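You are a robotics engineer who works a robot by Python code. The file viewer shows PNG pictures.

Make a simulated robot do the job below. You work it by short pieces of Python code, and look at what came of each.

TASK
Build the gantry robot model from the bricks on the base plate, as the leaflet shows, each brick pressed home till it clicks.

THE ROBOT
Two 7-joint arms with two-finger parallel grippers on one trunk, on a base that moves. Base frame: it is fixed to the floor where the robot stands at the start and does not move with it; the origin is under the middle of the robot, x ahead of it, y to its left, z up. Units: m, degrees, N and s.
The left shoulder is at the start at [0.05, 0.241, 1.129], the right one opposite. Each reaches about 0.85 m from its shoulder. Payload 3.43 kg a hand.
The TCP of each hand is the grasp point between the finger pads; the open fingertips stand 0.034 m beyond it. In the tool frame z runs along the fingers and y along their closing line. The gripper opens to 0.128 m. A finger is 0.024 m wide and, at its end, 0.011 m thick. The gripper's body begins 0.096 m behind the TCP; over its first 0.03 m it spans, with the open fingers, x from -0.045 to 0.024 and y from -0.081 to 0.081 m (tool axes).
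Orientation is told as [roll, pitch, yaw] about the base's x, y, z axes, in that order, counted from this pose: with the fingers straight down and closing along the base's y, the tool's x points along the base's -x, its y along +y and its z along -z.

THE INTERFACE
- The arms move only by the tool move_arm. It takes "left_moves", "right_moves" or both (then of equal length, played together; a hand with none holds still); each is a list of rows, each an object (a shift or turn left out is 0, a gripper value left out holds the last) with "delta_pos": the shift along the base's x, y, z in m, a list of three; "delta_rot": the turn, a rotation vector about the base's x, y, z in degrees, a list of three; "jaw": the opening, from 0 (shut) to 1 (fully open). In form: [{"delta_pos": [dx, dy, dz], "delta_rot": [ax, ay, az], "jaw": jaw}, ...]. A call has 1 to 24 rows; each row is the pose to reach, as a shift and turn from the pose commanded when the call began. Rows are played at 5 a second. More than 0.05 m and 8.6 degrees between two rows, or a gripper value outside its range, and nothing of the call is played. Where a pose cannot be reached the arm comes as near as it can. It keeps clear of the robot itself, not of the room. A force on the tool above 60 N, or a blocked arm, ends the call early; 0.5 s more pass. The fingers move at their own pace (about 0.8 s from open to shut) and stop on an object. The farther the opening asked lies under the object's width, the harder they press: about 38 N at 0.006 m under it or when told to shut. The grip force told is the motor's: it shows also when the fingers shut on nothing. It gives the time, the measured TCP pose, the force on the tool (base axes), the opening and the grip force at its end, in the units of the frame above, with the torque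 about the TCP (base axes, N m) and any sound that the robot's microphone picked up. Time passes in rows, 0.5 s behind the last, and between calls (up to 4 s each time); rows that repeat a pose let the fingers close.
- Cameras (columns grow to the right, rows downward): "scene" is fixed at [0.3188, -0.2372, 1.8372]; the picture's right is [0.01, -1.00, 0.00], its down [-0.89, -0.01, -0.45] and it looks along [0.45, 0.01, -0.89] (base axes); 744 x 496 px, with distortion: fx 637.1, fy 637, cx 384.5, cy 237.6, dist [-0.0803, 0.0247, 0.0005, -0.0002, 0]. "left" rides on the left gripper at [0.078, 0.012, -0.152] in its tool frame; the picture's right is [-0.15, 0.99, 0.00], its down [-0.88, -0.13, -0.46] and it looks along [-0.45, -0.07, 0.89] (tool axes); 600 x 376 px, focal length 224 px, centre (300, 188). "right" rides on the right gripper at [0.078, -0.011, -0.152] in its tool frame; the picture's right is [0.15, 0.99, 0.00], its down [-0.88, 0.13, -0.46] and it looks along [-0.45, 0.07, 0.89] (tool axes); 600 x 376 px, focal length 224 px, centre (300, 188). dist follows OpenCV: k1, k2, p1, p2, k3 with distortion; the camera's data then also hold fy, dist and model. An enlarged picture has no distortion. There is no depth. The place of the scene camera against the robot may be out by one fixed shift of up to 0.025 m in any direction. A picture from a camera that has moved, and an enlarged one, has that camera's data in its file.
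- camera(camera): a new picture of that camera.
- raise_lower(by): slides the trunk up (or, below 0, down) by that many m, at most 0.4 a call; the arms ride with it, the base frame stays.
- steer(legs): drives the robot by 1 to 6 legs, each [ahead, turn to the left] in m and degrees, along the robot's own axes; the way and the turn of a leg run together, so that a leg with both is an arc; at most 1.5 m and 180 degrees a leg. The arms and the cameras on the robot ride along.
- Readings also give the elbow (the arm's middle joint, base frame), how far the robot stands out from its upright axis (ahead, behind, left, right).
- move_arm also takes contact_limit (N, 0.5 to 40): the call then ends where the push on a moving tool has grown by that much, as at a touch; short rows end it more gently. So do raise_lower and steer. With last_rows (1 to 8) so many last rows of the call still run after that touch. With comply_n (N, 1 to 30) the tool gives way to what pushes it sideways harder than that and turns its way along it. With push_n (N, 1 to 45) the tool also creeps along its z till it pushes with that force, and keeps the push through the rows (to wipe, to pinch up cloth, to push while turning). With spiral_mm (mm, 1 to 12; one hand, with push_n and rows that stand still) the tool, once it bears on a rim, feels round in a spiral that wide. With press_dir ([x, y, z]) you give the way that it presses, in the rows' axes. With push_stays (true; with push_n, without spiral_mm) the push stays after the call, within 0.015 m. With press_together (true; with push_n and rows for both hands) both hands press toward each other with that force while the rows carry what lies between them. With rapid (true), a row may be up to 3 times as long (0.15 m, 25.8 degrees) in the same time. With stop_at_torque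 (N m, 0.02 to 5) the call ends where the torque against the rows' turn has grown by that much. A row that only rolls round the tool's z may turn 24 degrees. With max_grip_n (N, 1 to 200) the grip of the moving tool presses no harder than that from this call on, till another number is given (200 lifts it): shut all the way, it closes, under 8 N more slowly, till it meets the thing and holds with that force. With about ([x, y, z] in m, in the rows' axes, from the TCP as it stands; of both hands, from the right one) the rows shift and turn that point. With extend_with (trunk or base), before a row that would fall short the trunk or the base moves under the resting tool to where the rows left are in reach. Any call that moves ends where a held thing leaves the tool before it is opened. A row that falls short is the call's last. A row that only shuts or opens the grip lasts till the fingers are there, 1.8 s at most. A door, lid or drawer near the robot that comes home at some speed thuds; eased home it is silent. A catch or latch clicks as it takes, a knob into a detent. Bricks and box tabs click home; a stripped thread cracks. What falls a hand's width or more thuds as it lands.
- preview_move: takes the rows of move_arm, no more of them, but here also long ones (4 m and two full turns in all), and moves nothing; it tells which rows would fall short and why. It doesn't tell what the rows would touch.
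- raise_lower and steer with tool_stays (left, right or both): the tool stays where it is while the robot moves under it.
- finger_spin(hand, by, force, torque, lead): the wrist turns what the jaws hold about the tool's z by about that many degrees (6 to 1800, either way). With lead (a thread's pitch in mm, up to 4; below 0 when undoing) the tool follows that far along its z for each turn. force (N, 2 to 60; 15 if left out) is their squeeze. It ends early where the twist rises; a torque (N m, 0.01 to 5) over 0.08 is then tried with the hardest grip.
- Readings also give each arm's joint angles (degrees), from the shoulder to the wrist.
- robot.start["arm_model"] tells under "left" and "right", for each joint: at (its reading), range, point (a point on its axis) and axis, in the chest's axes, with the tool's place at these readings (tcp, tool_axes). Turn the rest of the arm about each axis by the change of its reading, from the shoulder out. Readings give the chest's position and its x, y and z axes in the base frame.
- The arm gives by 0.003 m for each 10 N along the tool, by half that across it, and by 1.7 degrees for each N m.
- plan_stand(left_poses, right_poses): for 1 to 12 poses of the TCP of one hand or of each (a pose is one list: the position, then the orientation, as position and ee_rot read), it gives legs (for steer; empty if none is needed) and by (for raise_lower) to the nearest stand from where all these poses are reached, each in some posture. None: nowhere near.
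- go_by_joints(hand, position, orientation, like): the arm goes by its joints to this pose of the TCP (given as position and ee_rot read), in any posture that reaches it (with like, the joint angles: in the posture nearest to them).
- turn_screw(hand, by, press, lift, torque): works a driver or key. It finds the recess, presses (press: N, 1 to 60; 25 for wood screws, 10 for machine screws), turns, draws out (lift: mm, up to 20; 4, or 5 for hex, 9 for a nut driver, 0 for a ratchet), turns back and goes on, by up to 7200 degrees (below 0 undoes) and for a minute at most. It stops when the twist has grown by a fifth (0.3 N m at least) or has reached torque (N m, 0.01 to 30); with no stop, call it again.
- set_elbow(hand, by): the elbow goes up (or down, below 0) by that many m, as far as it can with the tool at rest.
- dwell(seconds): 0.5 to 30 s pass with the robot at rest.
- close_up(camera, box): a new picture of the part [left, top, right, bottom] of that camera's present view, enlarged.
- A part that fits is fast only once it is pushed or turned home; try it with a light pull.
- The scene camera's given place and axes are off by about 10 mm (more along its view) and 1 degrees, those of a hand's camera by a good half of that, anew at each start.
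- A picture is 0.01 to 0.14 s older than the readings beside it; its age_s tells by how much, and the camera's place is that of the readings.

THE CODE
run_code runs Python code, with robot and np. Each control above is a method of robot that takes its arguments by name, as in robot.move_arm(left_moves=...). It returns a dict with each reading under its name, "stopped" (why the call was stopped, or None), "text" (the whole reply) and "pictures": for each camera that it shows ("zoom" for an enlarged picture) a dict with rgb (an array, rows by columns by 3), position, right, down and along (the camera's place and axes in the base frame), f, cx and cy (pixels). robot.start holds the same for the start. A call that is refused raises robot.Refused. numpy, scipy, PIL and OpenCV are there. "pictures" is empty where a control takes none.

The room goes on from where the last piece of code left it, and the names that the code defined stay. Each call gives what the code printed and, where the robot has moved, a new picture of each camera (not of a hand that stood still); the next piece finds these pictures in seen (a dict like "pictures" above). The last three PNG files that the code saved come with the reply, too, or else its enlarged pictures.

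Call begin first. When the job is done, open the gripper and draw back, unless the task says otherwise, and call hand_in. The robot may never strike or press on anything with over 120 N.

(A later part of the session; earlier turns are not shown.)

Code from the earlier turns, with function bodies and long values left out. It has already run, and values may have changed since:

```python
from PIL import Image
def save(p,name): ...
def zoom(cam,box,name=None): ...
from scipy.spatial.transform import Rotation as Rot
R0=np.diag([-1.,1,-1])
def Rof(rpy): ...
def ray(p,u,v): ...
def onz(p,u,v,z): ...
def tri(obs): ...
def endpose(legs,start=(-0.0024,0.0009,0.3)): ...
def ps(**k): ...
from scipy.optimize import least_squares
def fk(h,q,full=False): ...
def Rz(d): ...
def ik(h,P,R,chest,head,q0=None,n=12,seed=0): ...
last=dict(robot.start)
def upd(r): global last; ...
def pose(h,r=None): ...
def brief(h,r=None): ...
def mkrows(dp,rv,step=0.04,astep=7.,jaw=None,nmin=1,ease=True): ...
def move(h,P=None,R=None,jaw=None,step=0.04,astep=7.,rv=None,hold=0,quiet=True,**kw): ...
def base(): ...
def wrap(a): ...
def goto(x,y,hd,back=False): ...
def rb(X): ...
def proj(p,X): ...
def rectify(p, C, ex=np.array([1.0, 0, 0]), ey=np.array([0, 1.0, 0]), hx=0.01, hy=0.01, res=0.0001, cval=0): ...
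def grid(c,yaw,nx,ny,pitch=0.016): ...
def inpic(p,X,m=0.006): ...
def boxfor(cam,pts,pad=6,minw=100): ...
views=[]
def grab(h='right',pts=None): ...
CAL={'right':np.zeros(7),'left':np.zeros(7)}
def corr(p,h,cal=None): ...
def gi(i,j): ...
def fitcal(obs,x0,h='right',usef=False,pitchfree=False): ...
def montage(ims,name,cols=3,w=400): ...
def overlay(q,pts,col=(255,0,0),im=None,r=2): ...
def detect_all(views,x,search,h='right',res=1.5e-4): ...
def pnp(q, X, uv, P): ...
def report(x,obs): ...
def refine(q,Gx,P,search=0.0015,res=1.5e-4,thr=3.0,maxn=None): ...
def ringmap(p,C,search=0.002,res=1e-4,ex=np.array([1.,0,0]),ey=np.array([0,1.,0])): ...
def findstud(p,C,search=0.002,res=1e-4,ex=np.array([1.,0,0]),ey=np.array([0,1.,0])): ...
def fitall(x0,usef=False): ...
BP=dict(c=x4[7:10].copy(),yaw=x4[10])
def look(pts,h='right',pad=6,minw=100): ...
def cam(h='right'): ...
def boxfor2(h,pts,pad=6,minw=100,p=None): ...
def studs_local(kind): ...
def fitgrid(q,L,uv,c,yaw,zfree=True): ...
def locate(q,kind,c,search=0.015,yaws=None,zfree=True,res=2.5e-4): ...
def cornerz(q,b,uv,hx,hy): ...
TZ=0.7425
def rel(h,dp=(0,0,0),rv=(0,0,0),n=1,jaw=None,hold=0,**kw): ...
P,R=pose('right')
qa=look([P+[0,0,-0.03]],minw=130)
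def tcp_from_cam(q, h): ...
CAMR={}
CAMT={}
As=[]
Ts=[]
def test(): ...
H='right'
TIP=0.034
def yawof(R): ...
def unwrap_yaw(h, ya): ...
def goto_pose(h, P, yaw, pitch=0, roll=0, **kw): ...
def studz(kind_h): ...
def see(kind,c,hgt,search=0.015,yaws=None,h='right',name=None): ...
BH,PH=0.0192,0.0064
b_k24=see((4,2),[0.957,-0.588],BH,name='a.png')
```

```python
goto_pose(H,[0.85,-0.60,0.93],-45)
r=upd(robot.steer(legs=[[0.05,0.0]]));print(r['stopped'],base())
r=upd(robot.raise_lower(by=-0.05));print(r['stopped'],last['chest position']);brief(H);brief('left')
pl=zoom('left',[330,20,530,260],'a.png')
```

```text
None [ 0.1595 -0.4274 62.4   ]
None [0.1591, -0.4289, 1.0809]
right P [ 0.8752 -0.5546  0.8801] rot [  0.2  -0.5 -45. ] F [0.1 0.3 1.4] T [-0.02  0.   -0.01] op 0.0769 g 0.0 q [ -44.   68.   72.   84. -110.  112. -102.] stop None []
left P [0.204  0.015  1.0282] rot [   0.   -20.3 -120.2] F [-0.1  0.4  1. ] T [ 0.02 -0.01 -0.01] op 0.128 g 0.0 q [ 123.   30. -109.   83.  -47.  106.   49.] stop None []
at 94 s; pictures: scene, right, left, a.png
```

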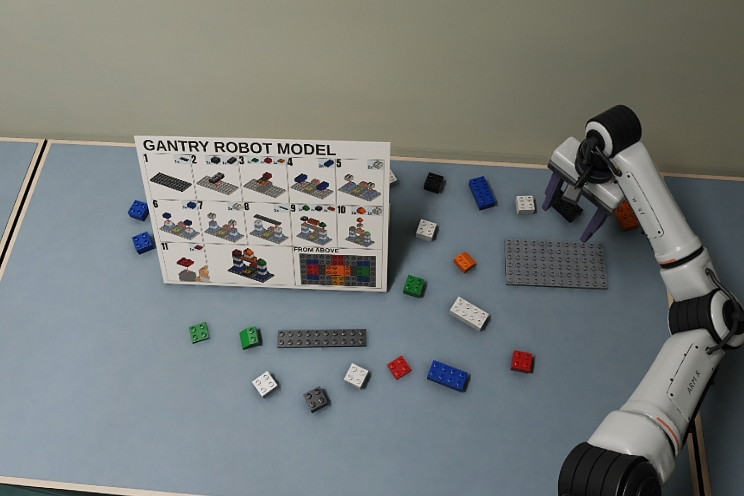

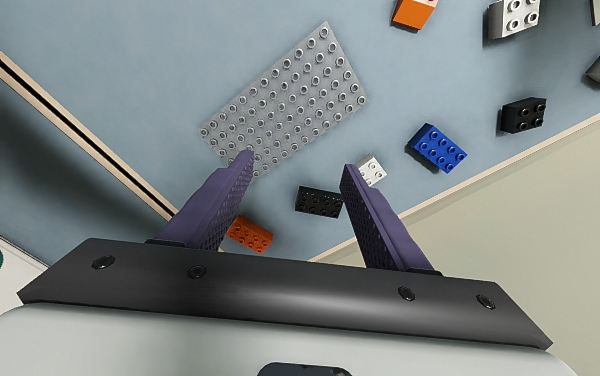

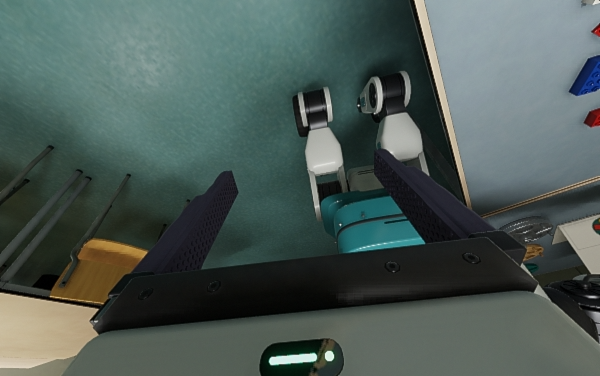

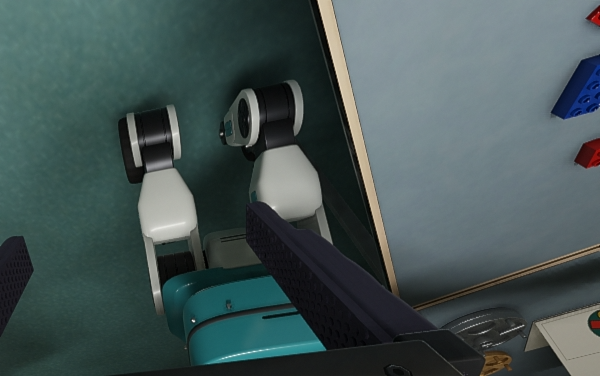

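```python
def near_yaw(y,ref,per): return ref+((y-ref+per/2)%per-per/2)
def period(kind): return 180 if (kind=='slope' or kind[0]!=kind[1]) else 90
def align(kind,c,hgt,ty,above,h='right',iters=2,search=0.012,name=None,off=(0,0)):
    # put the TCP over the brick, fingertips 'above' over the brick's bottom
    for it in range(iters):
        yaws=None if it==0 else [b['yaw']]
        b=see(kind,c,hgt,search if it==0 else 0.005,yaws,h,name);c=b['c']
        assert b['rms']<0.15 and b['n']>=min(4,len(b['sc']))-(1 if len(b['sc'])>2 else 0),'bad look'
        Pc,Rc=tcp_from_cam(b['q'],h);ty=near_yaw(b['yaw'],ty,period(kind))
        zb=b['c'][2]-0.0045-hgt if kind!='slope' else TZ
        want=np.r_[b['c'][:2]+(Rz(ty)@[off[0],off[1],0])[:2],zb+above+TIP]
        dp=want-Pc;rv=Rot.from_matrix(Rof([0,0,ty])@Rc.T).as_rotvec(degrees=True)
        print('  dp',np.round(dp*1000,1),'rv',np.round(rv,2))
        rows=mkrows(dp,rv,0.012,6,nmin=2);r=upd(robot.move_arm(**{h+'_moves':rows+rows[-1:]}))
        if r['stopped']: raise Exception(r['stopped'])
    b['ty']=ty;return b
def lower_on(kind,b,hgt,tip,h='right',off=(0,0)):
    b2=see(kind,b['c'],hgt,0.005,[b['yaw']],h);Pc,Rc=tcp_from_cam(b2['q'],h)
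    assert b2['rms']<0.15
    zb=b2['c'][2]-0.0045-hgt if kind!='slope' else TZ
    dp=np.r_[b2['c'][:2]+(Rz(b['ty'])@[off[0],off[1],0])[:2],zb+tip+TIP]-Pc;print('  down',np.round(dp*1000,1))
    rows=mkrows(dp,np.zeros(3),0.005,6,nmin=2)
    r=upd(robot.move_arm(**{h+'_moves':rows+rows[-1:]},contact_limit=6));brief(h);return r
goto_pose(H,[0.93,-0.586,0.85],-139,jaw=0.45)
goto_pose(H,[0.9634,-0.586,0.825],-139,hold=1,quiet=False)
b=align((4,2),b_k24['c'],BH,-139,0.032,iters=1)
lower_on((4,2),b,BH,0.007)
b2=see((4,2),b['c'],BH,0.004,[b['yaw']],name='a.png');Pc,Rc=tcp_from_cam(b2['q'],H);print(Rc.T@(b2['c']-Pc),yawof(Rc))
```

```text
right P [ 0.9641 -0.5847  0.8264] rot [   0.     0.1 -139.1] F [0.  0.7 0.2] T [ 0.02 -0.01  0.03] op 0.0571 g 0.1 q [ -32.   82.   42.   47. -102.   93.  -26.] stop None ["right joints allow a turn about the tool's z of: [200.0, -140.0]"]
(4, 2) c [ 0.9637 -0.5861  0.7658] yaw 41.0 rms 0.028 [4.0, 4.3, 4.1, 3.8, 5.0, 4.4, 4.9, 4.9]
  dp [ -0.8  -0.2 -17.5] rv [-0.11  0.04 -0.01]
(4, 2) c [ 0.9634 -0.586   0.7657] yaw 40.87 rms 0.018 [4.0, 4.3, 4.2, 4.1, 4.8, 4.7, 4.9, 4.8]
  down [  0.4   0.7 -23.3]
right P [ 0.9638 -0.584   0.7837] rot [   0.     0.1 -139.1] F [-0.7  0.6 -0.1] T [0.   0.03 0.02] op 0.0571 g 0.1 q [-30.  82.  31.  46. -95.  86. -26.] stop None ["right joints allow a turn about the tool's z of: [200.0, -140.0]"]
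(4, 2) c [ 0.9628 -0.5861  0.7658] yaw 40.96 rms 0.038 [3.9, 4.1, 4.2, 3.8, 5.0, 4.9, 5.0, 5.1]
[-0.0005  0.0006  0.0175] -139.0120260521393
at 102 s; pictures: scene, right, a.png
```

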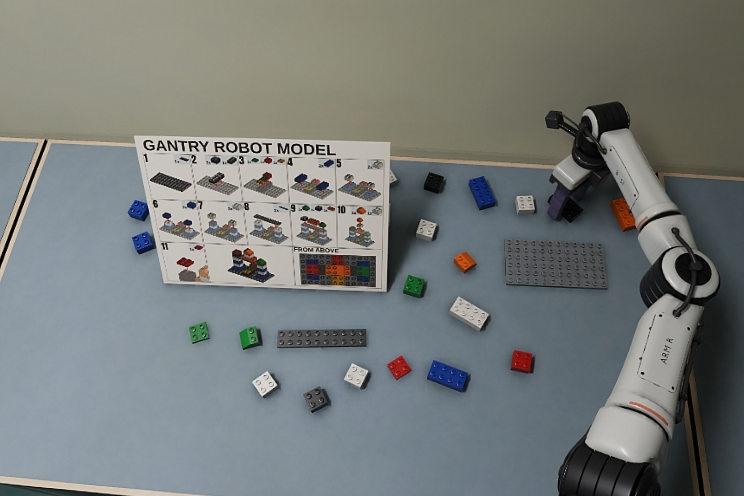

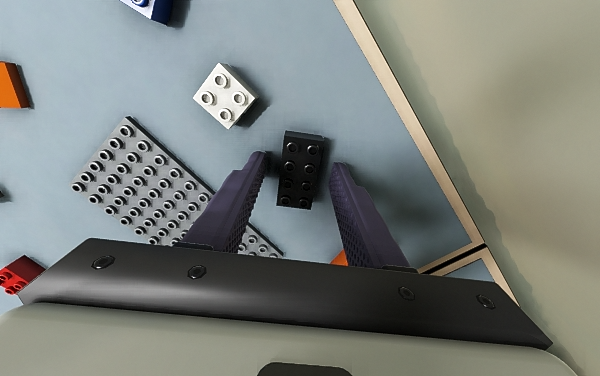

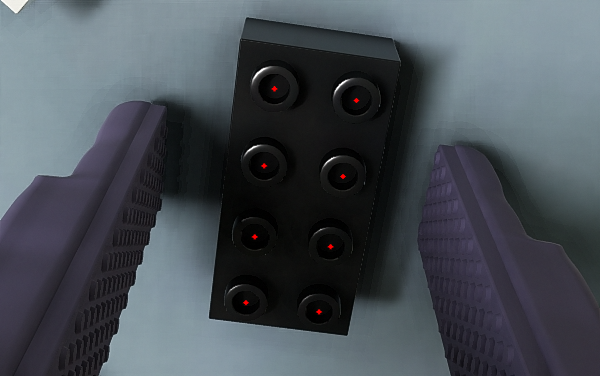

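```python
def toolcam(q,h):
    # the same picture, with the camera given in a frame riding on the tool (x,y,z as the base axes at yaw 0)
    r=dict(q);A=R0@CAMR[h];r['right'],r['down'],r['along']=A.T;r['position']=R0@CAMT[h];return r
def inhand(kind,hgt,tip,h='right',flip=False,name=None,guess=None,search=0.004):
    c=np.array([0,0,-(TIP+tip)+hgt+0.0045]) if guess is None else np.array(guess)
    L=studs_local(kind);y0=180 if flip else 0
    p0=toolcam(dict(f=223.5,cx=300,cy=188,rgb=np.zeros((376,600,3))),h)
    X=c+L@Rz(y0).T
    if kind==(10,2): X=X[np.abs(X[:,0])<0.06]
    box=boxfor2(h,X,pad=16,minw=100,p=p0)
    q=toolcam(corr(robot.close_up(camera=h,box=box)['pictures']['zoom'],h),h)
    b=locate(q,kind,c,search,y0+np.arange(-3,3.1,1.0))
    X=b['c']+L@Rz(b['yaw']).T;F=[findstud(q,x,0.001,1e-4) for x in X];g=[k for k,f_ in enumerate(F) if f_[1]>2.8]
    uv=proj(q,np.array([F[k][0] for k in g]))
    wt=0.02 if len(g)>=4 else 1
    def f(x):
        Xx=x[:3]+L[g]@(Rot.from_rotvec(x[3:],degrees=True).as_matrix()@Rz(y0)).T
        return np.r_[((proj(q,Xx)-uv)*np.linalg.norm(Xx-q['position'],axis=1)[:,None]/q['f']*1000).ravel(),x[3]*wt*2,x[4]*wt,(x[2]-c[2])*(1 if len(g)>=4 else 20)]
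    r=least_squares(f,np.r_[b['c'],0,0,wrap(b['yaw']-y0)],x_scale=[1e-3]*3+[1]*3)
    Rb=Rot.from_rotvec(r.x[3:],degrees=True).as_matrix()@Rz(y0)
    o=dict(c=r.x[:3],R=Rb,rv=r.x[3:],kind=kind,h=hgt,q=q,rms=np.sqrt(np.mean(r.fun[:-3]**2)),n=len(g))
    if name: Image.fromarray(overlay(q,o['c']+L@Rb.T)).save(name)
    print('in hand mm',np.round(o['c']*1000,2),'rot',np.round(o['rv'],2),'rms',round(o['rms'],3),'n',len(g));return o
def close(h='right',**kw):
    rel(h,jaw=0.30);r=rel(h,jaw=0.0,hold=2,**kw);brief(h);return r
close()
ih=inhand((4,2),BH,0.007)
rel(H,[0,0,0.05],n=6);brief(H)
ih=inhand((4,2),BH,0.007,name='a.png')
```

```text
right P [ 0.9637 -0.584   0.7836] rot [   0.     0.1 -139. ] F [-0.2 -0.2 -0.6] T [-0.04  0.01 -0.04] op 0.0305 g 38.4 q [-30.  82.  31.  46. -95.  86. -26.] stop None ["right joints allow a turn about the tool's z of: [200.0, -140.0]"]
in hand mm [  0.54   0.09 -17.3 ] rot [-0.19 -0.16 -0.02] rms 0.029 n 8
right P [ 0.9644 -0.584   0.8341] rot [   0.     0.1 -139.1] F [-0.2 -0.2 -0.3] T [0.01 0.01 0.  ] op 0.0305 g 38.4 q [ -31.   82.   44.   48. -104.   95.  -26.] stop None ["right joints allow a turn about the tool's z of: [200.0, -140.0]"]
in hand mm [  0.62   0.09 -17.5 ] rot [-0.19 -0.35 -0.05] rms 0.03 n 8
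at 106 s; pictures: scene, right, a.png
```

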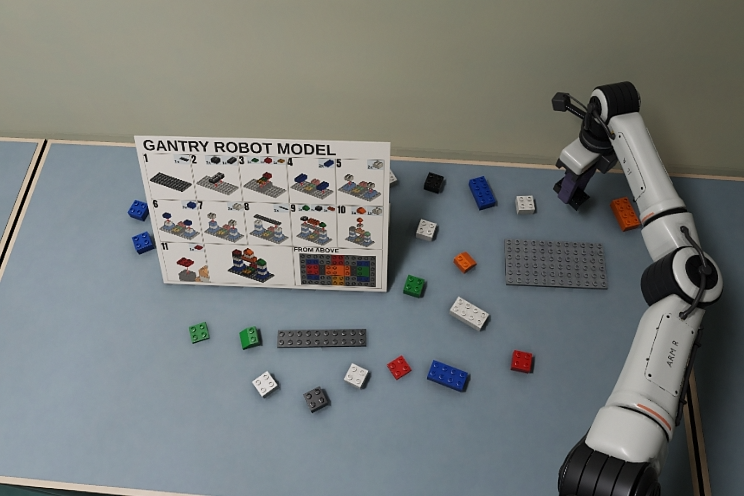

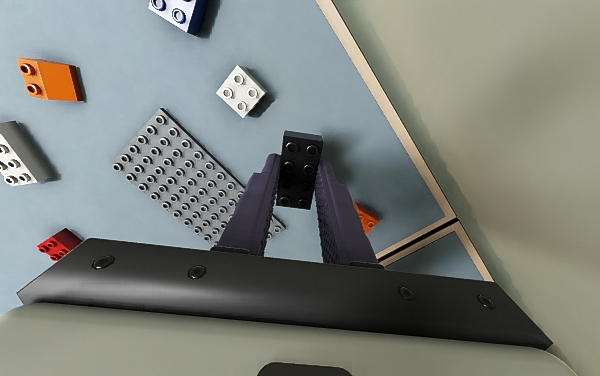

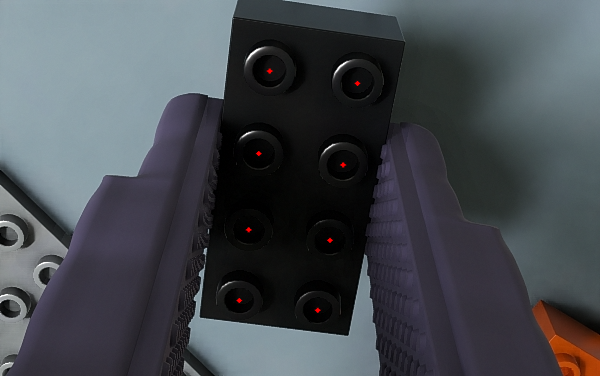

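```python
placed=[]
def W(x,y,z=0): return BP['c']+Rz(BP['yaw'])@np.array([x,y,z])
def modelstuds():
    # stud tops in the plate frame (z=0 at the base plate's stud tops) that nothing covers
    pts=list(grid([0,0,0],0,6,12))
    for b in placed:
        nx,ny=(2,2) if b['kind']=='slope' else b['kind']
        keep=[]
        for s in pts:
            l=Rz(-b['th'])@(s-[b['x'],b['y'],0])
            if not(abs(l[0])<nx*0.008 and abs(l[1])<ny*0.008 and abs(s[2]-b['lev'])<0.001): keep.append(s)
        pts=keep+list(np.array([b['x'],b['y'],b['lev']+b['h']])+studs_local(b['kind'])@Rz(b['th']).T)
    return BP['c']+np.array(pts)@Rz(BP['yaw']).T
def platepose(h='right',search=0.003,name=None,verbose=True):
    M=modelstuds();p0=cam(h);uv=proj(p0,M);vis=(uv[:,1]<255)&(uv[:,1]>5)&(uv[:,0]>5)&(uv[:,0]<595)
    box=boxfor2(h,M[vis],pad=8,p=p0);q0=corr(robot.close_up(camera=h,box=box)['pictures']['zoom'],h)
    P0,_=tcp_from_cam(q0,h)
    ok=np.where(inpic(q0,M,0.005))[0];ks=[];uvs=[];ds=[]
    for k in ok:
        X,s=findstud(q0,M[k],search,2e-4)
        if s>2.8: ks.append(k);uvs.append(proj(q0,X));ds.append(X-M[k])
    ks=np.array(ks);uvs=np.array(uvs);ds=np.array(ds);g=np.linalg.norm(ds-np.median(ds,0),axis=1)<max(0.001,search*0.4)
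    _,_,q=pnp(q0,M[ks[g]],uvs[g],P0)
    q,ks,uvs,e=refine(q,M,P0,search=0.001,thr=3.0)
    P,R=tcp_from_cam(q,h);R00=tcp_from_cam(q0,h)[1]
    if verbose: print('  plate: n',len(ks),'rms',round(e,3),'tcp',P,'vs reading mm',np.round((P-P0)*1000,1),'rot',np.round(Rot.from_matrix(R@R00.T).as_rotvec(degrees=True),2))
    if name: Image.fromarray(overlay(q,M[ks])).save(name)
    assert len(ks)>=10 and e<0.12
    return P,R,q
def target(T,ih,lift,ty):
    # TCP pose that holds the brick 'lift' over its seat; ty = tool yaw in the plate frame
    rv=ih['rv'].copy()
    for k in (0,1):
        if abs(rv[k])<0.6: rv[k]=0
    M=Rz(BP['yaw']+ty)@Rot.from_rotvec(rv,degrees=True).as_matrix().T
    return W(T['x'],T['y'],T['lev']+T['h']+lift)-M@ih['c'],M@R0
def servo(T,ih,lift,ty,h='right',iters=4,tol=0.0003,name=None,rtol=0.25):
    Pt,Rt=target(T,ih,lift,ty)
    for it in range(iters+1):
        P,R,q=platepose(h,name=name)
        Bn=P+R@R0@(ih['c']-[0,0,T['h']+0.0045]);Bt=Pt+Rt@R0@(ih['c']-[0,0,T['h']+0.0045]);eb=Bt-Bn
        dp=Pt-P;rv=Rot.from_matrix(Rt@R.T).as_rotvec(degrees=True)
        print('  err mm',np.round(eb*1000,2),'rot',np.round(rv,2))
        if (np.linalg.norm(eb[:2])<tol and abs(eb[2])<0.001 and np.abs(rv).max()<rtol) or it==iters: break
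        if np.abs(rv).max()<rtol*0.6: rv=np.zeros(3);dp=eb
        rows=mkrows(dp,rv,0.008,4,nmin=2);r=upd(robot.move_arm(**{h+'_moves':rows+rows[-1:]}))
        if r['stopped']: raise Exception(r['stopped'])
    return eb,rv
T=dict(name='black24',kind=(4,2),x=-0.016,y=0,th=0,lev=0,h=BH)
ty=-180
Pt,Rt=target(T,ih,0.04,ty)
goto_pose(H,Pt,yawof(Rt),hold=1,quiet=False)
eb,rv=servo(T,ih,0.0075,ty,name='a.png')
```

```text
right P [ 0.822  -0.5566  0.8291] rot [  0.   -0.1 179. ] F [-1.2  0.1 -0.3] T [ 0.02  0.   -0.02] op 0.0305 g 38.0 q [ -47.   57.   70.   98. -110.  110.   39.] stop None ["right joints allow a turn about the tool's z of: [130.0, -210.0]"]
  plate: n 58 rms 0.028 tcp [ 0.822  -0.5558  0.8299] vs reading mm [-0.4 -0.4 -0.1] rot [-0.11 -0.04  0.08]
  err mm [  0.61   1.13 -32.4 ] rot [ 0.14 -0.02 -0.37]
  plate: n 55 rms 0.026 tcp [ 0.8219 -0.5553  0.7964] vs reading mm [0.4 0.3 0.1] rot [-0.05 -0.05 -0.03]
  err mm [0.74 0.25 1.06] rot [-0.4  -0.12  0.12]
  plate: n 56 rms 0.026 tcp [ 0.823  -0.5538  0.7976] vs reading mm [-1.   0.6  0.4] rot [ 0.03 -0.05  0.  ]
  err mm [-0.4  -0.91 -0.16] rot [ 0.08 -0.06  0.1 ]
  plate: n 56 rms 0.029 tcp [ 0.822  -0.5554  0.7976] vs reading mm [ 0.1  0.1 -0.7] rot [ 0.   -0.1   0.08]
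  err mm [ 0.57  0.65 -0.1 ] rot [ 0.07 -0.03  0.12]
  plate: n 55 rms 0.025 tcp [ 0.8231 -0.5542  0.7976] vs reading mm [-0.4 -0.4  1. ] rot [-0.12 -0.08 -0.11]
  err mm [-0.48 -0.48 -0.1 ] rot [ 0.07 -0.04  0.1 ]
at 113 s; pictures: scene, right, a.png
```

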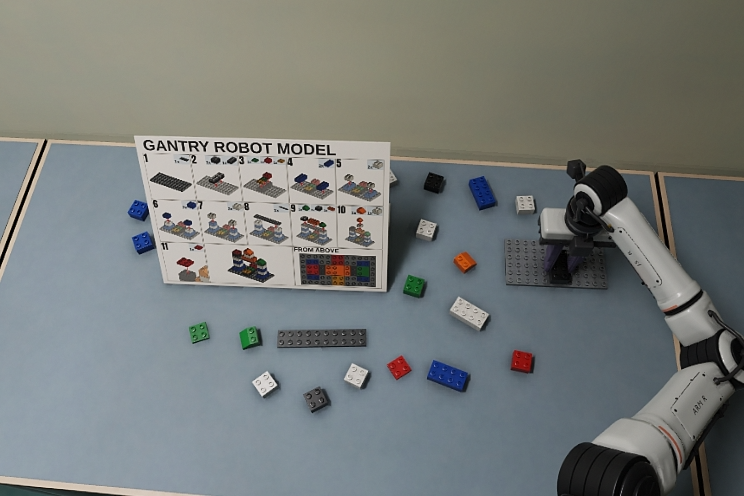

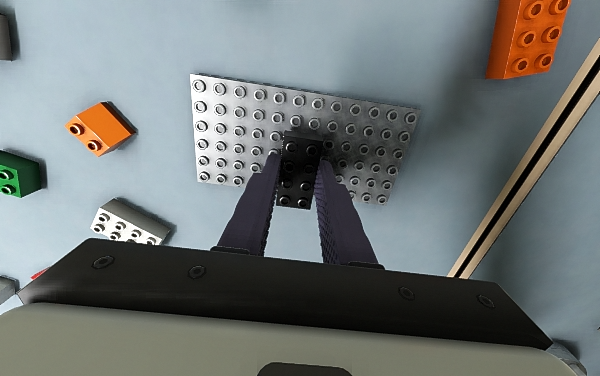

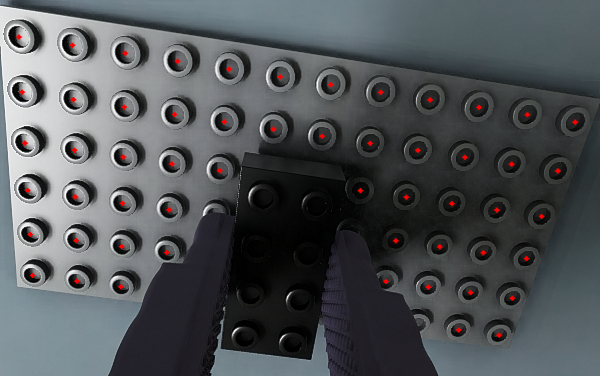

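```python
def err(T,ih,lift,ty,h='right',name=None,verbose=False):
    Pt,Rt=target(T,ih,lift,ty);P,R,q=platepose(h,name=name,verbose=verbose);v=ih['c']-[0,0,T['h']+0.0045]
    eb=Pt+Rt@R0@v-(P+R@R0@v);rv=Rot.from_matrix(Rt@R.T).as_rotvec(degrees=True)
    print('  err mm',np.round(eb*1000,2),'rot',np.round(rv,2));return eb,rv,Pt-P
for k in range(2):
    upd(robot.dwell(seconds=1));eb,rv,_=err(T,ih,0.0075,ty)
rel(H,eb*0.5,n=2,hold=1);err(T,ih,0.0075,ty)
upd(robot.dwell(seconds=1));eb,rv,_=err(T,ih,0.0075,ty)
```

```text
err mm [-0.39 -0.37 -0.  ] rot [ 0.06 -0.05  0.11]
  err mm [-0.4  -0.38 -0.03] rot [ 0.07 -0.06  0.1 ]
  err mm [-0.41 -0.39 -0.04] rot [ 0.06 -0.05  0.1 ]
  err mm [-0.41 -0.39 -0.03] rot [ 0.06 -0.05  0.1 ]
at 117 s; pictures: scene, 228_zoom.png, 231_zoom.png, 234_zoom.png
```

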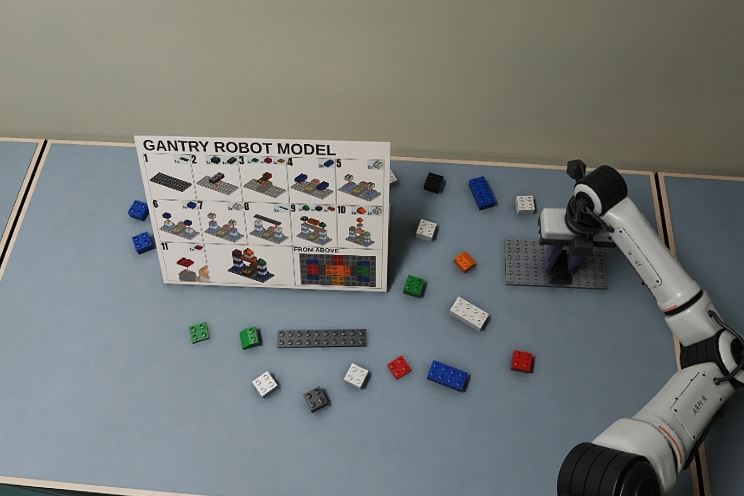

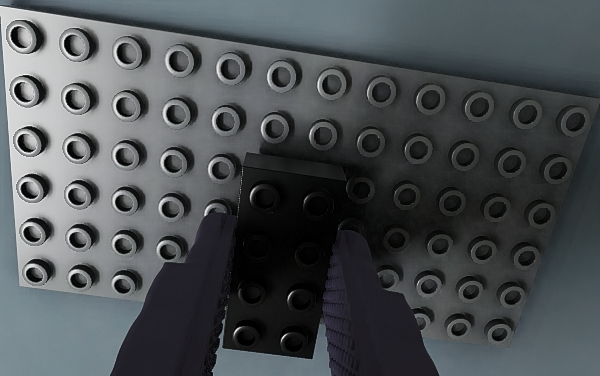

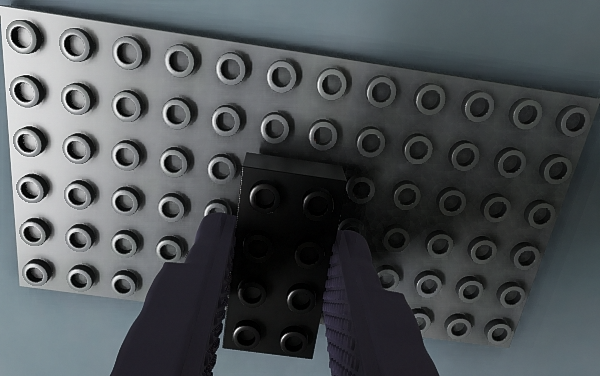

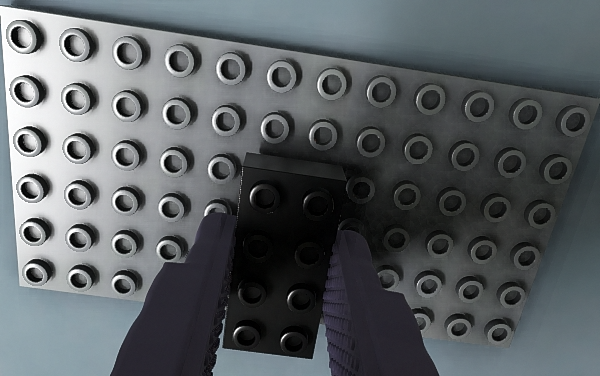

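```python
def snd(r): return [l for l in r['text'].split('\n') if any(w in l.lower() for w in('sound','click','heard','micro','thud','crack'))]
for k in range(6):
    r=rel(H,[0,0,-0.0015],n=3,hold=2);print('F',r['right_ft_force'],'T',r['right_wrist_torque'],r['stopped'],snd(r))
    eb,rv,_=err(T,ih,0,ty)
    if r['right_ft_force'][2]>8: break
print(r['text'])
```

```text
F [-0.1, -0.4, -0.3] T [-0.01, 0.02, 0.01] None []
  err mm [-0.47 -0.39 -5.43] rot [ 0.07 -0.06  0.1 ]
F [-0.4, 0.1, -1.0] T [0.02, 0.01, 0.0] None []
  err mm [-0.53 -0.37 -4.41] rot [ 0.06 -0.05  0.1 ]
F [2.1, -1.4, 1.8] T [-0.08, 0.03, 0.02] None []
  err mm [ 0.    0.03 -3.39] rot [ 0.21 -0.02  0.08]
F [0.4, -1.6, 2.1] T [-0.08, 0.0, 0.02] None []
  err mm [-0.    0.03 -3.37] rot [ 0.12 -0.    0.04]
F [-0.4, -0.1, 6.4] T [0.0, -0.02, 0.03] None []
  err mm [ 0.01  0.07 -3.21] rot [-0.08  0.07  0.03]
F [-0.6, 0.6, 8.3] T [-0.02, 0.03, 0.0] None []
  err mm [ 0.    0.05 -3.07] rot [0.03 0.11 0.04]
clock: 123.4
left_position: [0.202, 0.0149, 1.0282]
left_ee_rot: [0.0, -20.3, -120.2]
left_ft_force: [-0.9, 0.5, -0.1]
left_mean force: [-0.43, 0.21, 0.0]
left_wrist_torque: [0.0, -0.01, 0.0]
left_opening: 0.128
left_grasp_force: 0.0
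left_joint angles: [123.1, 29.8, -108.5, 82.9, -46.6, 106.6, 49.3]
left_elbow: [-0.0423, 0.0001, 1.2221]
right_position: [0.8236, -0.5539, 0.7917]
right_ee_rot: [0.0, 0.0, 178.6]
right_ft_force: [-0.6, 0.6, 8.3]
right_mean force: [-0.78, 0.13, 8.17]
right_wrist_torque: [-0.02, 0.03, 0.0]
right_opening: 0.0305
right_grasp_force: 37.5
right_joint angles: [-46.5, 55.6, 64.5, 97.0, -111.9, 104.3, 39.0]
right_elbow: [0.5818, -0.7163, 0.9633]
right joints allow a turn about the tool's z of: [140.0, -210.0]
trunk travel left (down, up): [-0.25, 0.151]
robot x, y, heading: [0.1596, -0.4271, 62.4]
stands out: [0.569, 0.28, 0.451, 0.734]
chest position: [0.1583, -0.4291, 1.0771]
chest axes: [[0.4643, 0.8857, 0.0003], [-0.8857, 0.4643, -0.001], [-0.001, 0.0002, 1.0]]
at 123 s; pictures: scene, right, 247_zoom.png, 250_zoom.png, 253_zoom.png
```

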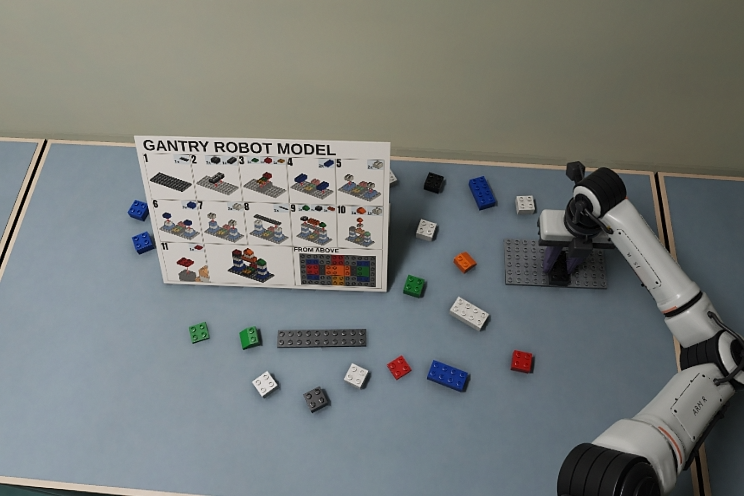

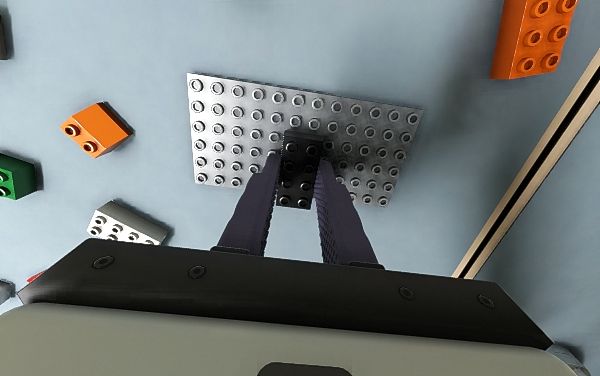

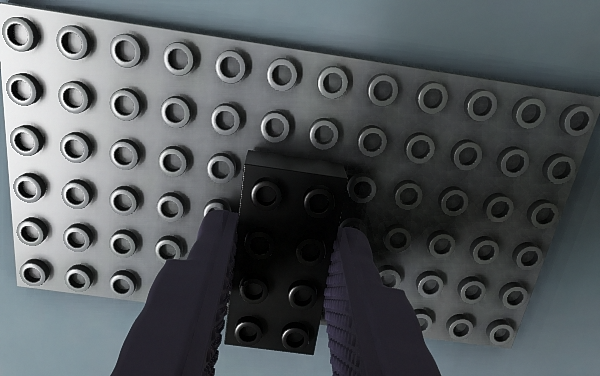

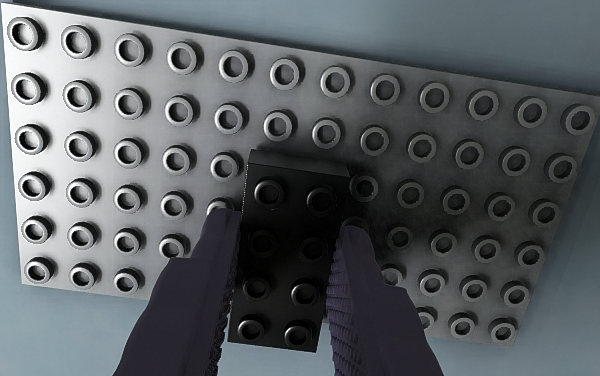

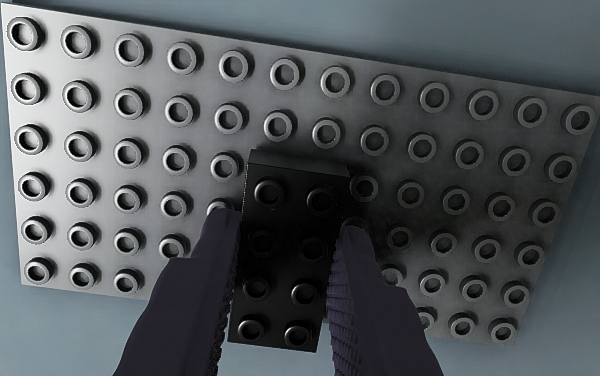

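```python
for k in range(8):
    r=rel(H,[0,0,-0.002],n=3,hold=2);print('F',r['right_mean force'],'T',r['right_wrist_torque'],r['stopped'],snd(r))
    eb,rv,_=err(T,ih,0,ty)
    if snd(r) or r['right_ft_force'][2]>40 or r['stopped']: break
ih2=inhand((4,2),BH,0.007,name='a.png')
print(r['text'])
```

```text
F [-0.87, -2.7, 12.86] T [-0.1, 0.0, 0.01] None []
  err mm [ 0.01  0.02 -2.98] rot [0.18 0.14 0.04]
F [-1.4, -3.69, 16.45] T [-0.16, 0.09, -0.01] None []
  err mm [ 0.01  0.01 -2.85] rot [0.23 0.19 0.03]
F [-1.92, -2.64, 20.32] T [-0.11, 0.09, -0.04] None []
  err mm [-0.02  0.02 -2.64] rot [0.1  0.21 0.  ]
F [-2.51, -2.71, 22.21] T [-0.15, 0.15, -0.02] None []
  err mm [-0.02  0.02 -2.49] rot [0.19 0.25 0.02]
F [-1.09, -2.26, 21.85] T [0.0, -0.03, 0.04] None ['heard: click']
  err mm [-0.03  0.02  0.18] rot [ 0.14  0.26 -0.  ]
in hand mm [  0.16   0.04 -16.45] rot [-0.38  0.3  -0.11] rms 0.033 n 8
clock: 128.9
left_position: [0.2006, 0.0154, 1.0285]
left_ee_rot: [0.1, -20.3, -120.2]
left_ft_force: [0.3, 0.4, 0.1]
left_mean force: [-0.03, -0.19, 0.6]
left_wrist_torque: [-0.01, 0.01, 0.02]
left_opening: 0.128
left_grasp_force: 0.1
left_joint angles: [123.1, 29.8, -108.5, 82.9, -46.6, 106.6, 49.3]
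left_elbow: [-0.0423, 0.0001, 1.2221]
right_position: [0.8235, -0.5545, 0.7899]
right_ee_rot: [0.2, 0.1, 178.6]
right_ft_force: [-2.0, -2.8, 21.4]
right_mean force: [-1.09, -2.26, 21.85]
right_wrist_torque: [0.0, -0.03, 0.04]
right_opening: 0.0305
right_grasp_force: 38.3
right_joint angles: [-46.4, 55.5, 63.7, 96.7, -112.2, 103.6, 38.9]
right_elbow: [0.5796, -0.7175, 0.9633]
right joints allow a turn about the tool's z of: [140.0, -210.0]
trunk travel left (down, up): [-0.25, 0.151]
robot x, y, heading: [0.1596, -0.4271, 62.4]
stands out: [0.568, 0.28, 0.452, 0.733]
chest position: [0.1579, -0.4283, 1.0793]
chest axes: [[0.4643, 0.8857, 0.001], [-0.8857, 0.4643, -0.0025], [-0.0026, 0.0003, 1.0]]
heard: click
at 129 s; pictures: scene, right, a.png
```

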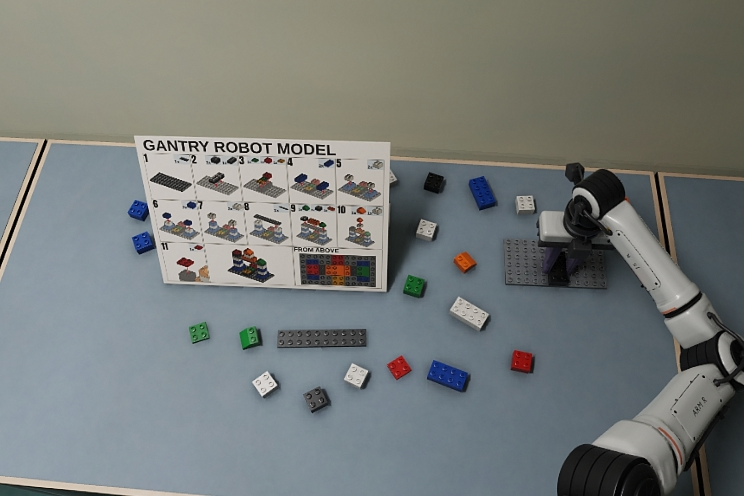

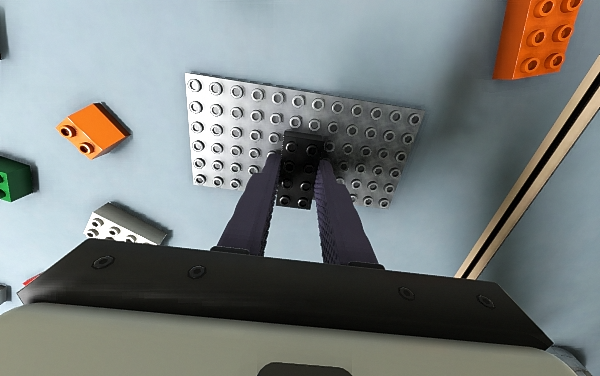

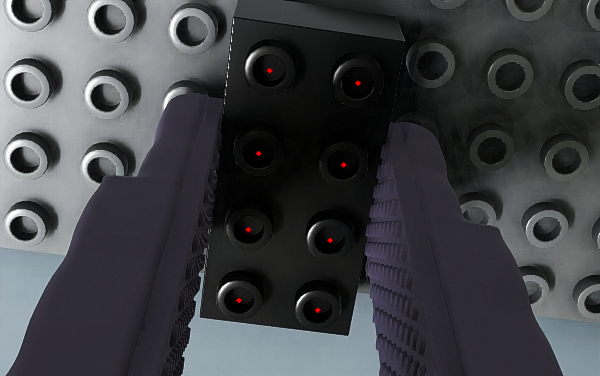

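```python
def unload(h='right',fz=None):
    for k in range(6):
        F=last.get(h+'_mean force',last[h+'_ft_force'])[2]
        if F<4: break
        rel(h,[0,0,max(0.001,(F-2)/3300*0.9)],n=3,hold=2)
    print('  unloaded F',last.get(h+'_mean force',last[h+'_ft_force']))
def release(h='right',jaw=0.36,up=0.035):
    unload(h);r=rel(h,jaw=jaw,hold=2);s=snd(r)
    r=rel(h,[0,0,up],n=5,hold=1);brief(h)
def check(T,h='right',name=None):
    # the brick's studs against the plate's, in one picture
    P,R,q=platepose(h)
    c=W(T['x'],T['y'],T['lev']+T['h']);L=studs_local(T['kind'])
    q0=corr(robot.close_up(camera=h,box=boxfor2(h,c+L@Rz(T['th']+BP['yaw']).T,pad=14,p=dict(q,f=223.5*(1+CAL[h][6]),cx=300,cy=188)))['pictures']['zoom'],h)
    for k in('position','right','down','along'): q0[k]=q[k]
    X=c+L@Rz(T['th']+BP['yaw']).T;F=[findstud(q0,x,0.002,1e-4) for x in X]
    d=np.array([f_[0]-x for f_,x in zip(F,X) if f_[1]>2.8])
    o=q0['position']-c;hd=o[:2]/np.linalg.norm(o[:2]);m=np.median(d,0)
    print('  check',T['name'],'n',len(d),'offset mm',np.round(m[:2]*1000,2),'=> too high by',round(-(m[:2]@hd)*o[2]/np.linalg.norm(o[:2])*1000,2),'mm; spread',np.round(d[:,:2].std(0)*1000,2))
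    if name: Image.fromarray(overlay(q0,X)).save(name)
release()
placed.append(T)
check(T,name='a.png')
```

```text
unloaded F [-0.62, 1.86, 2.14]
right P [ 0.8227 -0.5541  0.8235] rot [  0.    0.2 178.7] F [ 0.2 -0.6  0.6] T [0.   0.05 0.02] op 0.0465 g 0.1 q [ -47.   57.   69.   98. -111.  109.   40.] stop None ["right joints allow a turn about the tool's z of: [130.0, -210.0]"]
  plate: n 67 rms 0.03 tcp [ 0.8214 -0.5543  0.8238] vs reading mm [-1.2 -1.  -1.4] rot [-0.02 -0.06 -0.04]
  check black24 n 8 offset mm [ 0.03 -0.06] => too high by -0.07 mm; spread [0.03 0.05]
at 136 s; pictures: scene, right, a.png
```

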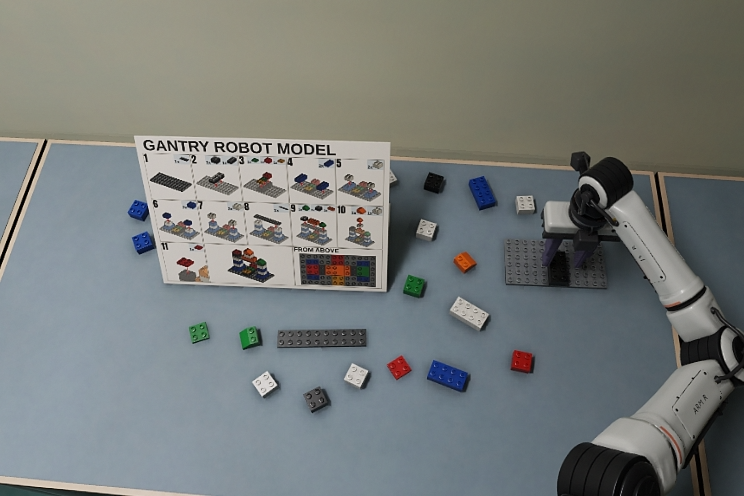

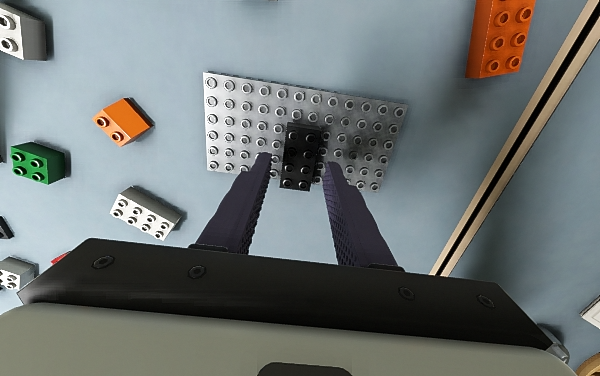

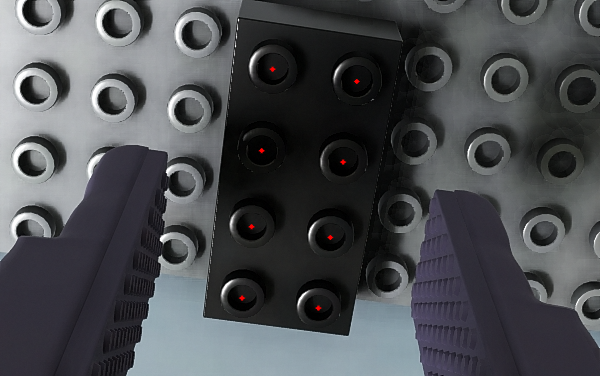

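```python
goto_pose(H,[0.70,-0.50,0.86],-90,jaw=0.7)
goto_pose(H,[0.60,-0.17,0.86],-10,hold=1,quiet=False);print(last['right_elbow'])
INV={}
INV['dk22']=see((2,2),[0.569,-0.119],BH,name='a.png')
INV['whiteD']=see((2,2),[0.611,-0.187],BH)
INV['whiteC']=see((2,2),[0.595,-0.028],BH)
INV['rplate']=see((2,2),[0.628,-0.26],PH)
qq=look([[0.55,-0.1,0.76],[0.70,-0.05,0.75],[0.7,-0.22,0.75]],pad=10);save(qq,'b.png')
```

```text
right P [ 0.6004 -0.1714  0.8602] rot [-0.4  0.1 -9.9] F [ 0.5  0.6 -0.6] T [ 0.01  0.01 -0.02] op 0.0896 g 0.1 q [-53. 131.  45. 109. -71.  69. -61.] stop None ["right joints allow a turn about the tool's z of: [240.0, -110.0]"]
[0.6778, -0.4445, 1.1995]
(2, 2) c [ 0.5664 -0.1181  0.7659] yaw 29.45 rms 0.02 [5.0, 5.1, 4.8, 4.8]
(2, 2) c [ 0.6087 -0.1858  0.7663] yaw -23.8 rms 0.01 [5.6, 5.5, 5.1, 5.0]
(2, 2) c [ 0.5891 -0.0291  0.7662] yaw 39.51 rms 0.008 [5.3, 5.2, 5.0, 4.8]
(2, 2) c [ 0.619  -0.2467  0.7534] yaw -10.5 rms 9 [1.8, 0, 1.4, 2.0]
at 143 s; pictures: scene, right, a.png, b.png
```

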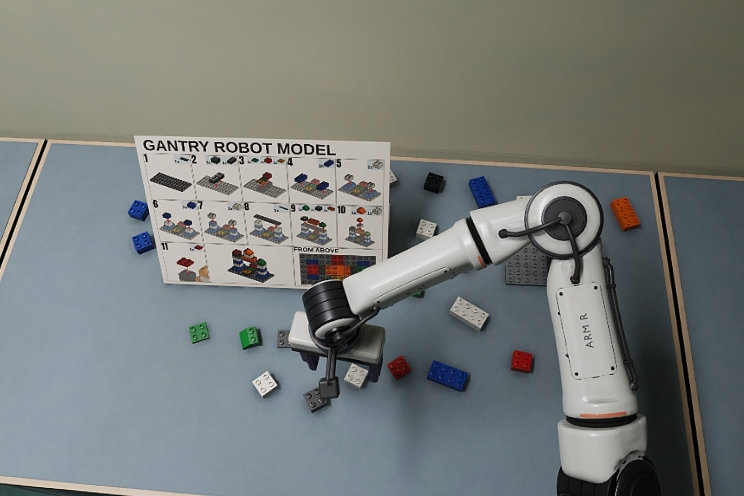

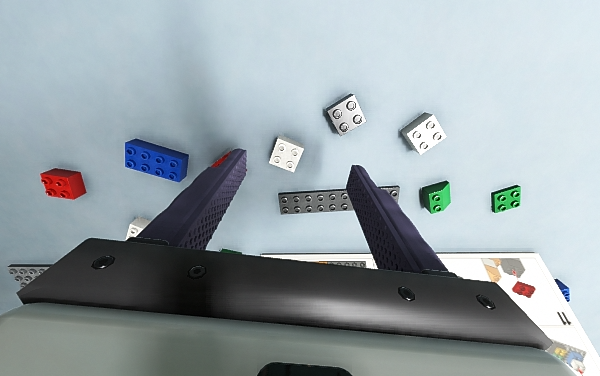

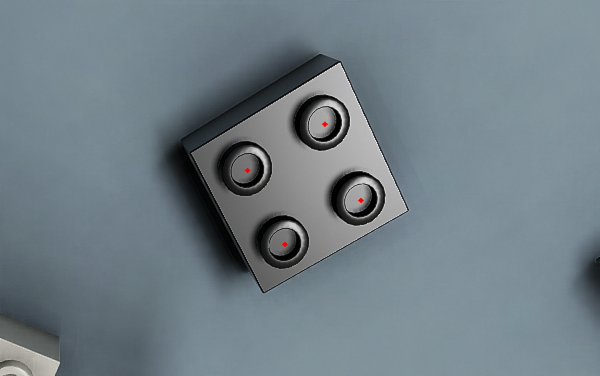

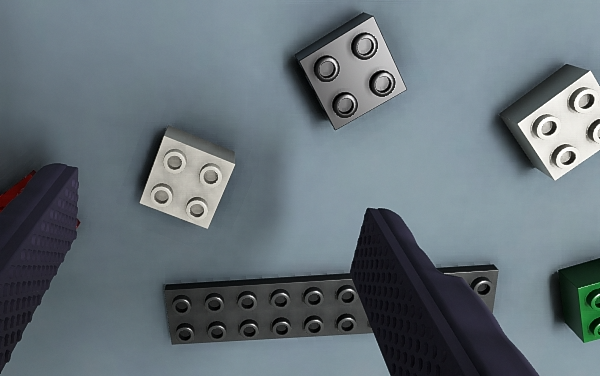

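```python
def pick(kind,c,hgt,ty,tip,h='right',jaw=0.45,name='a.png',flip=False,zhover=0.05,off=(0,0)):
    goto_pose(h,[c[0],c[1],TZ+TIP+zhover],ty,jaw=jaw,hold=1,quiet=False)
    b=align(kind,c,hgt,ty,hgt+0.012,h,iters=1,off=off)
    r=lower_on(kind,b,hgt,tip,h,off=off)
    if r['stopped']: raise Exception('stopped on the way down')
    b2=see(kind,b['c'],hgt,0.004,[b['yaw']],h);Pc,Rc=tcp_from_cam(b2['q'],h)
    zb=b2['c'][2]-0.0045-hgt if kind!='slope' else TZ
    t=Pc[2]-TIP-zb;e=R0@Rc.T@(b2['c']-Pc);print('  tips over table mm',round(t*1000,2),'centre off',np.round(e[:2]*1000,1))
    assert abs(t-tip)<0.002 and abs(e[0]+off[0])<0.003 and abs(e[1])<0.003
    close(h);rel(h,[0,0,0.05],n=6,hold=1);brief(h)
    return inhand(kind,hgt,t,h,flip=flip,name=name,guess=[e[0],0,-(TIP+t)+hgt+0.0045])
ih=pick((2,2),INV['dk22']['c'],BH,-60.5,0.007)
T=dict(name='black22',kind=(2,2),x=0.032,y=0,th=0,lev=0,h=BH);ty=0
goto_pose(H,[0.68,-0.42,0.86],-30)
Pt,Rt=target(T,ih,0.035,ty);goto_pose(H,Pt,yawof(Rt),hold=1,quiet=False);print(last['right_elbow'])
q=look([W(0,0,0.03),W(0.04,0,0.06),W(-0.05,0,0.02)],pad=15);save(q,'b.png')
```

```text
right P [ 0.5661 -0.1171  0.8271] rot [  0.1   0.3 -60.7] F [ 0.2 -0.4  0.1] T [-0.05  0.01 -0.01] op 0.0575 g 0.0 q [-57. 146.  42. 102. -66.  59.  -8.] stop None ["right joints allow a turn about the tool's z of: [180.0, -160.0]"]
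(2, 2) c [ 0.5664 -0.1182  0.7668] yaw 29.44 rms 0.013 [4.6, 4.8, 4.6, 4.7]
  dp [ -0.5  -2.2 -18.5] rv [-0.28 -0.06 -0.01]
(2, 2) c [ 0.5665 -0.1182  0.7658] yaw 29.54 rms 0.015 [4.7, 4.8, 4.7, 4.7]
  down [ -0.2   1.2 -24. ]
right P [ 0.5662 -0.1177  0.7824] rot [ -0.2  -0.2 -60.5] F [ 0.4 -0.3  0.4] T [0.01 0.   0.  ] op 0.0575 g 0.0 q [-63. 147.  40. 101. -70.  55.  -6.] stop None ["right joints allow a turn about the tool's z of: [170.0, -160.0]"]
(2, 2) c [ 0.5659 -0.1176  0.766 ] yaw 29.53 rms 0.024 [4.8, 4.9, 4.8, 4.8]
  tips over table mm 6.67 centre off [ 0.3 -0.5]
right P [ 0.5662 -0.1178  0.7822] rot [ -0.2  -0.2 -60.5] F [-1.3 -0.5  0.3] T [ 0.01  0.04 -0.06] op 0.0304 g 37.8 q [-63. 147.  40. 101. -70.  55.  -6.] stop None ["right joints allow a turn about the tool's z of: [170.0, -160.0]"]
right P [ 0.5648 -0.1185  0.8338] rot [ -0.2  -0.1 -60.5] F [-0.1  0.4 -0.4] T [-0.05  0.    0.  ] op 0.0304 g 38.1 q [-57. 145.  43. 102. -66.  61.  -8.] stop None ["right joints allow a turn about the tool's z of: [180.0, -160.0]"]
in hand mm [  0.63   0.1  -17.35] rot [ 0.19 -0.41  0.04] rms 0.012 n 4
right P [ 0.8685 -0.5569  0.8273] rot [-0.2 -0.3 -1.8] F [-0.1 -0.5 -0.4] T [-0.04  0.01 -0.01] op 0.0304 g 38.2 q [ -49.   65.   68.   86. -108.  104. -144.] stop None ["right joints allow a turn about the tool's z of: [320.0, -20.0]"]
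[0.6137, -0.7006, 0.9976]
at 157 s; pictures: scene, right, a.png, b.png
```

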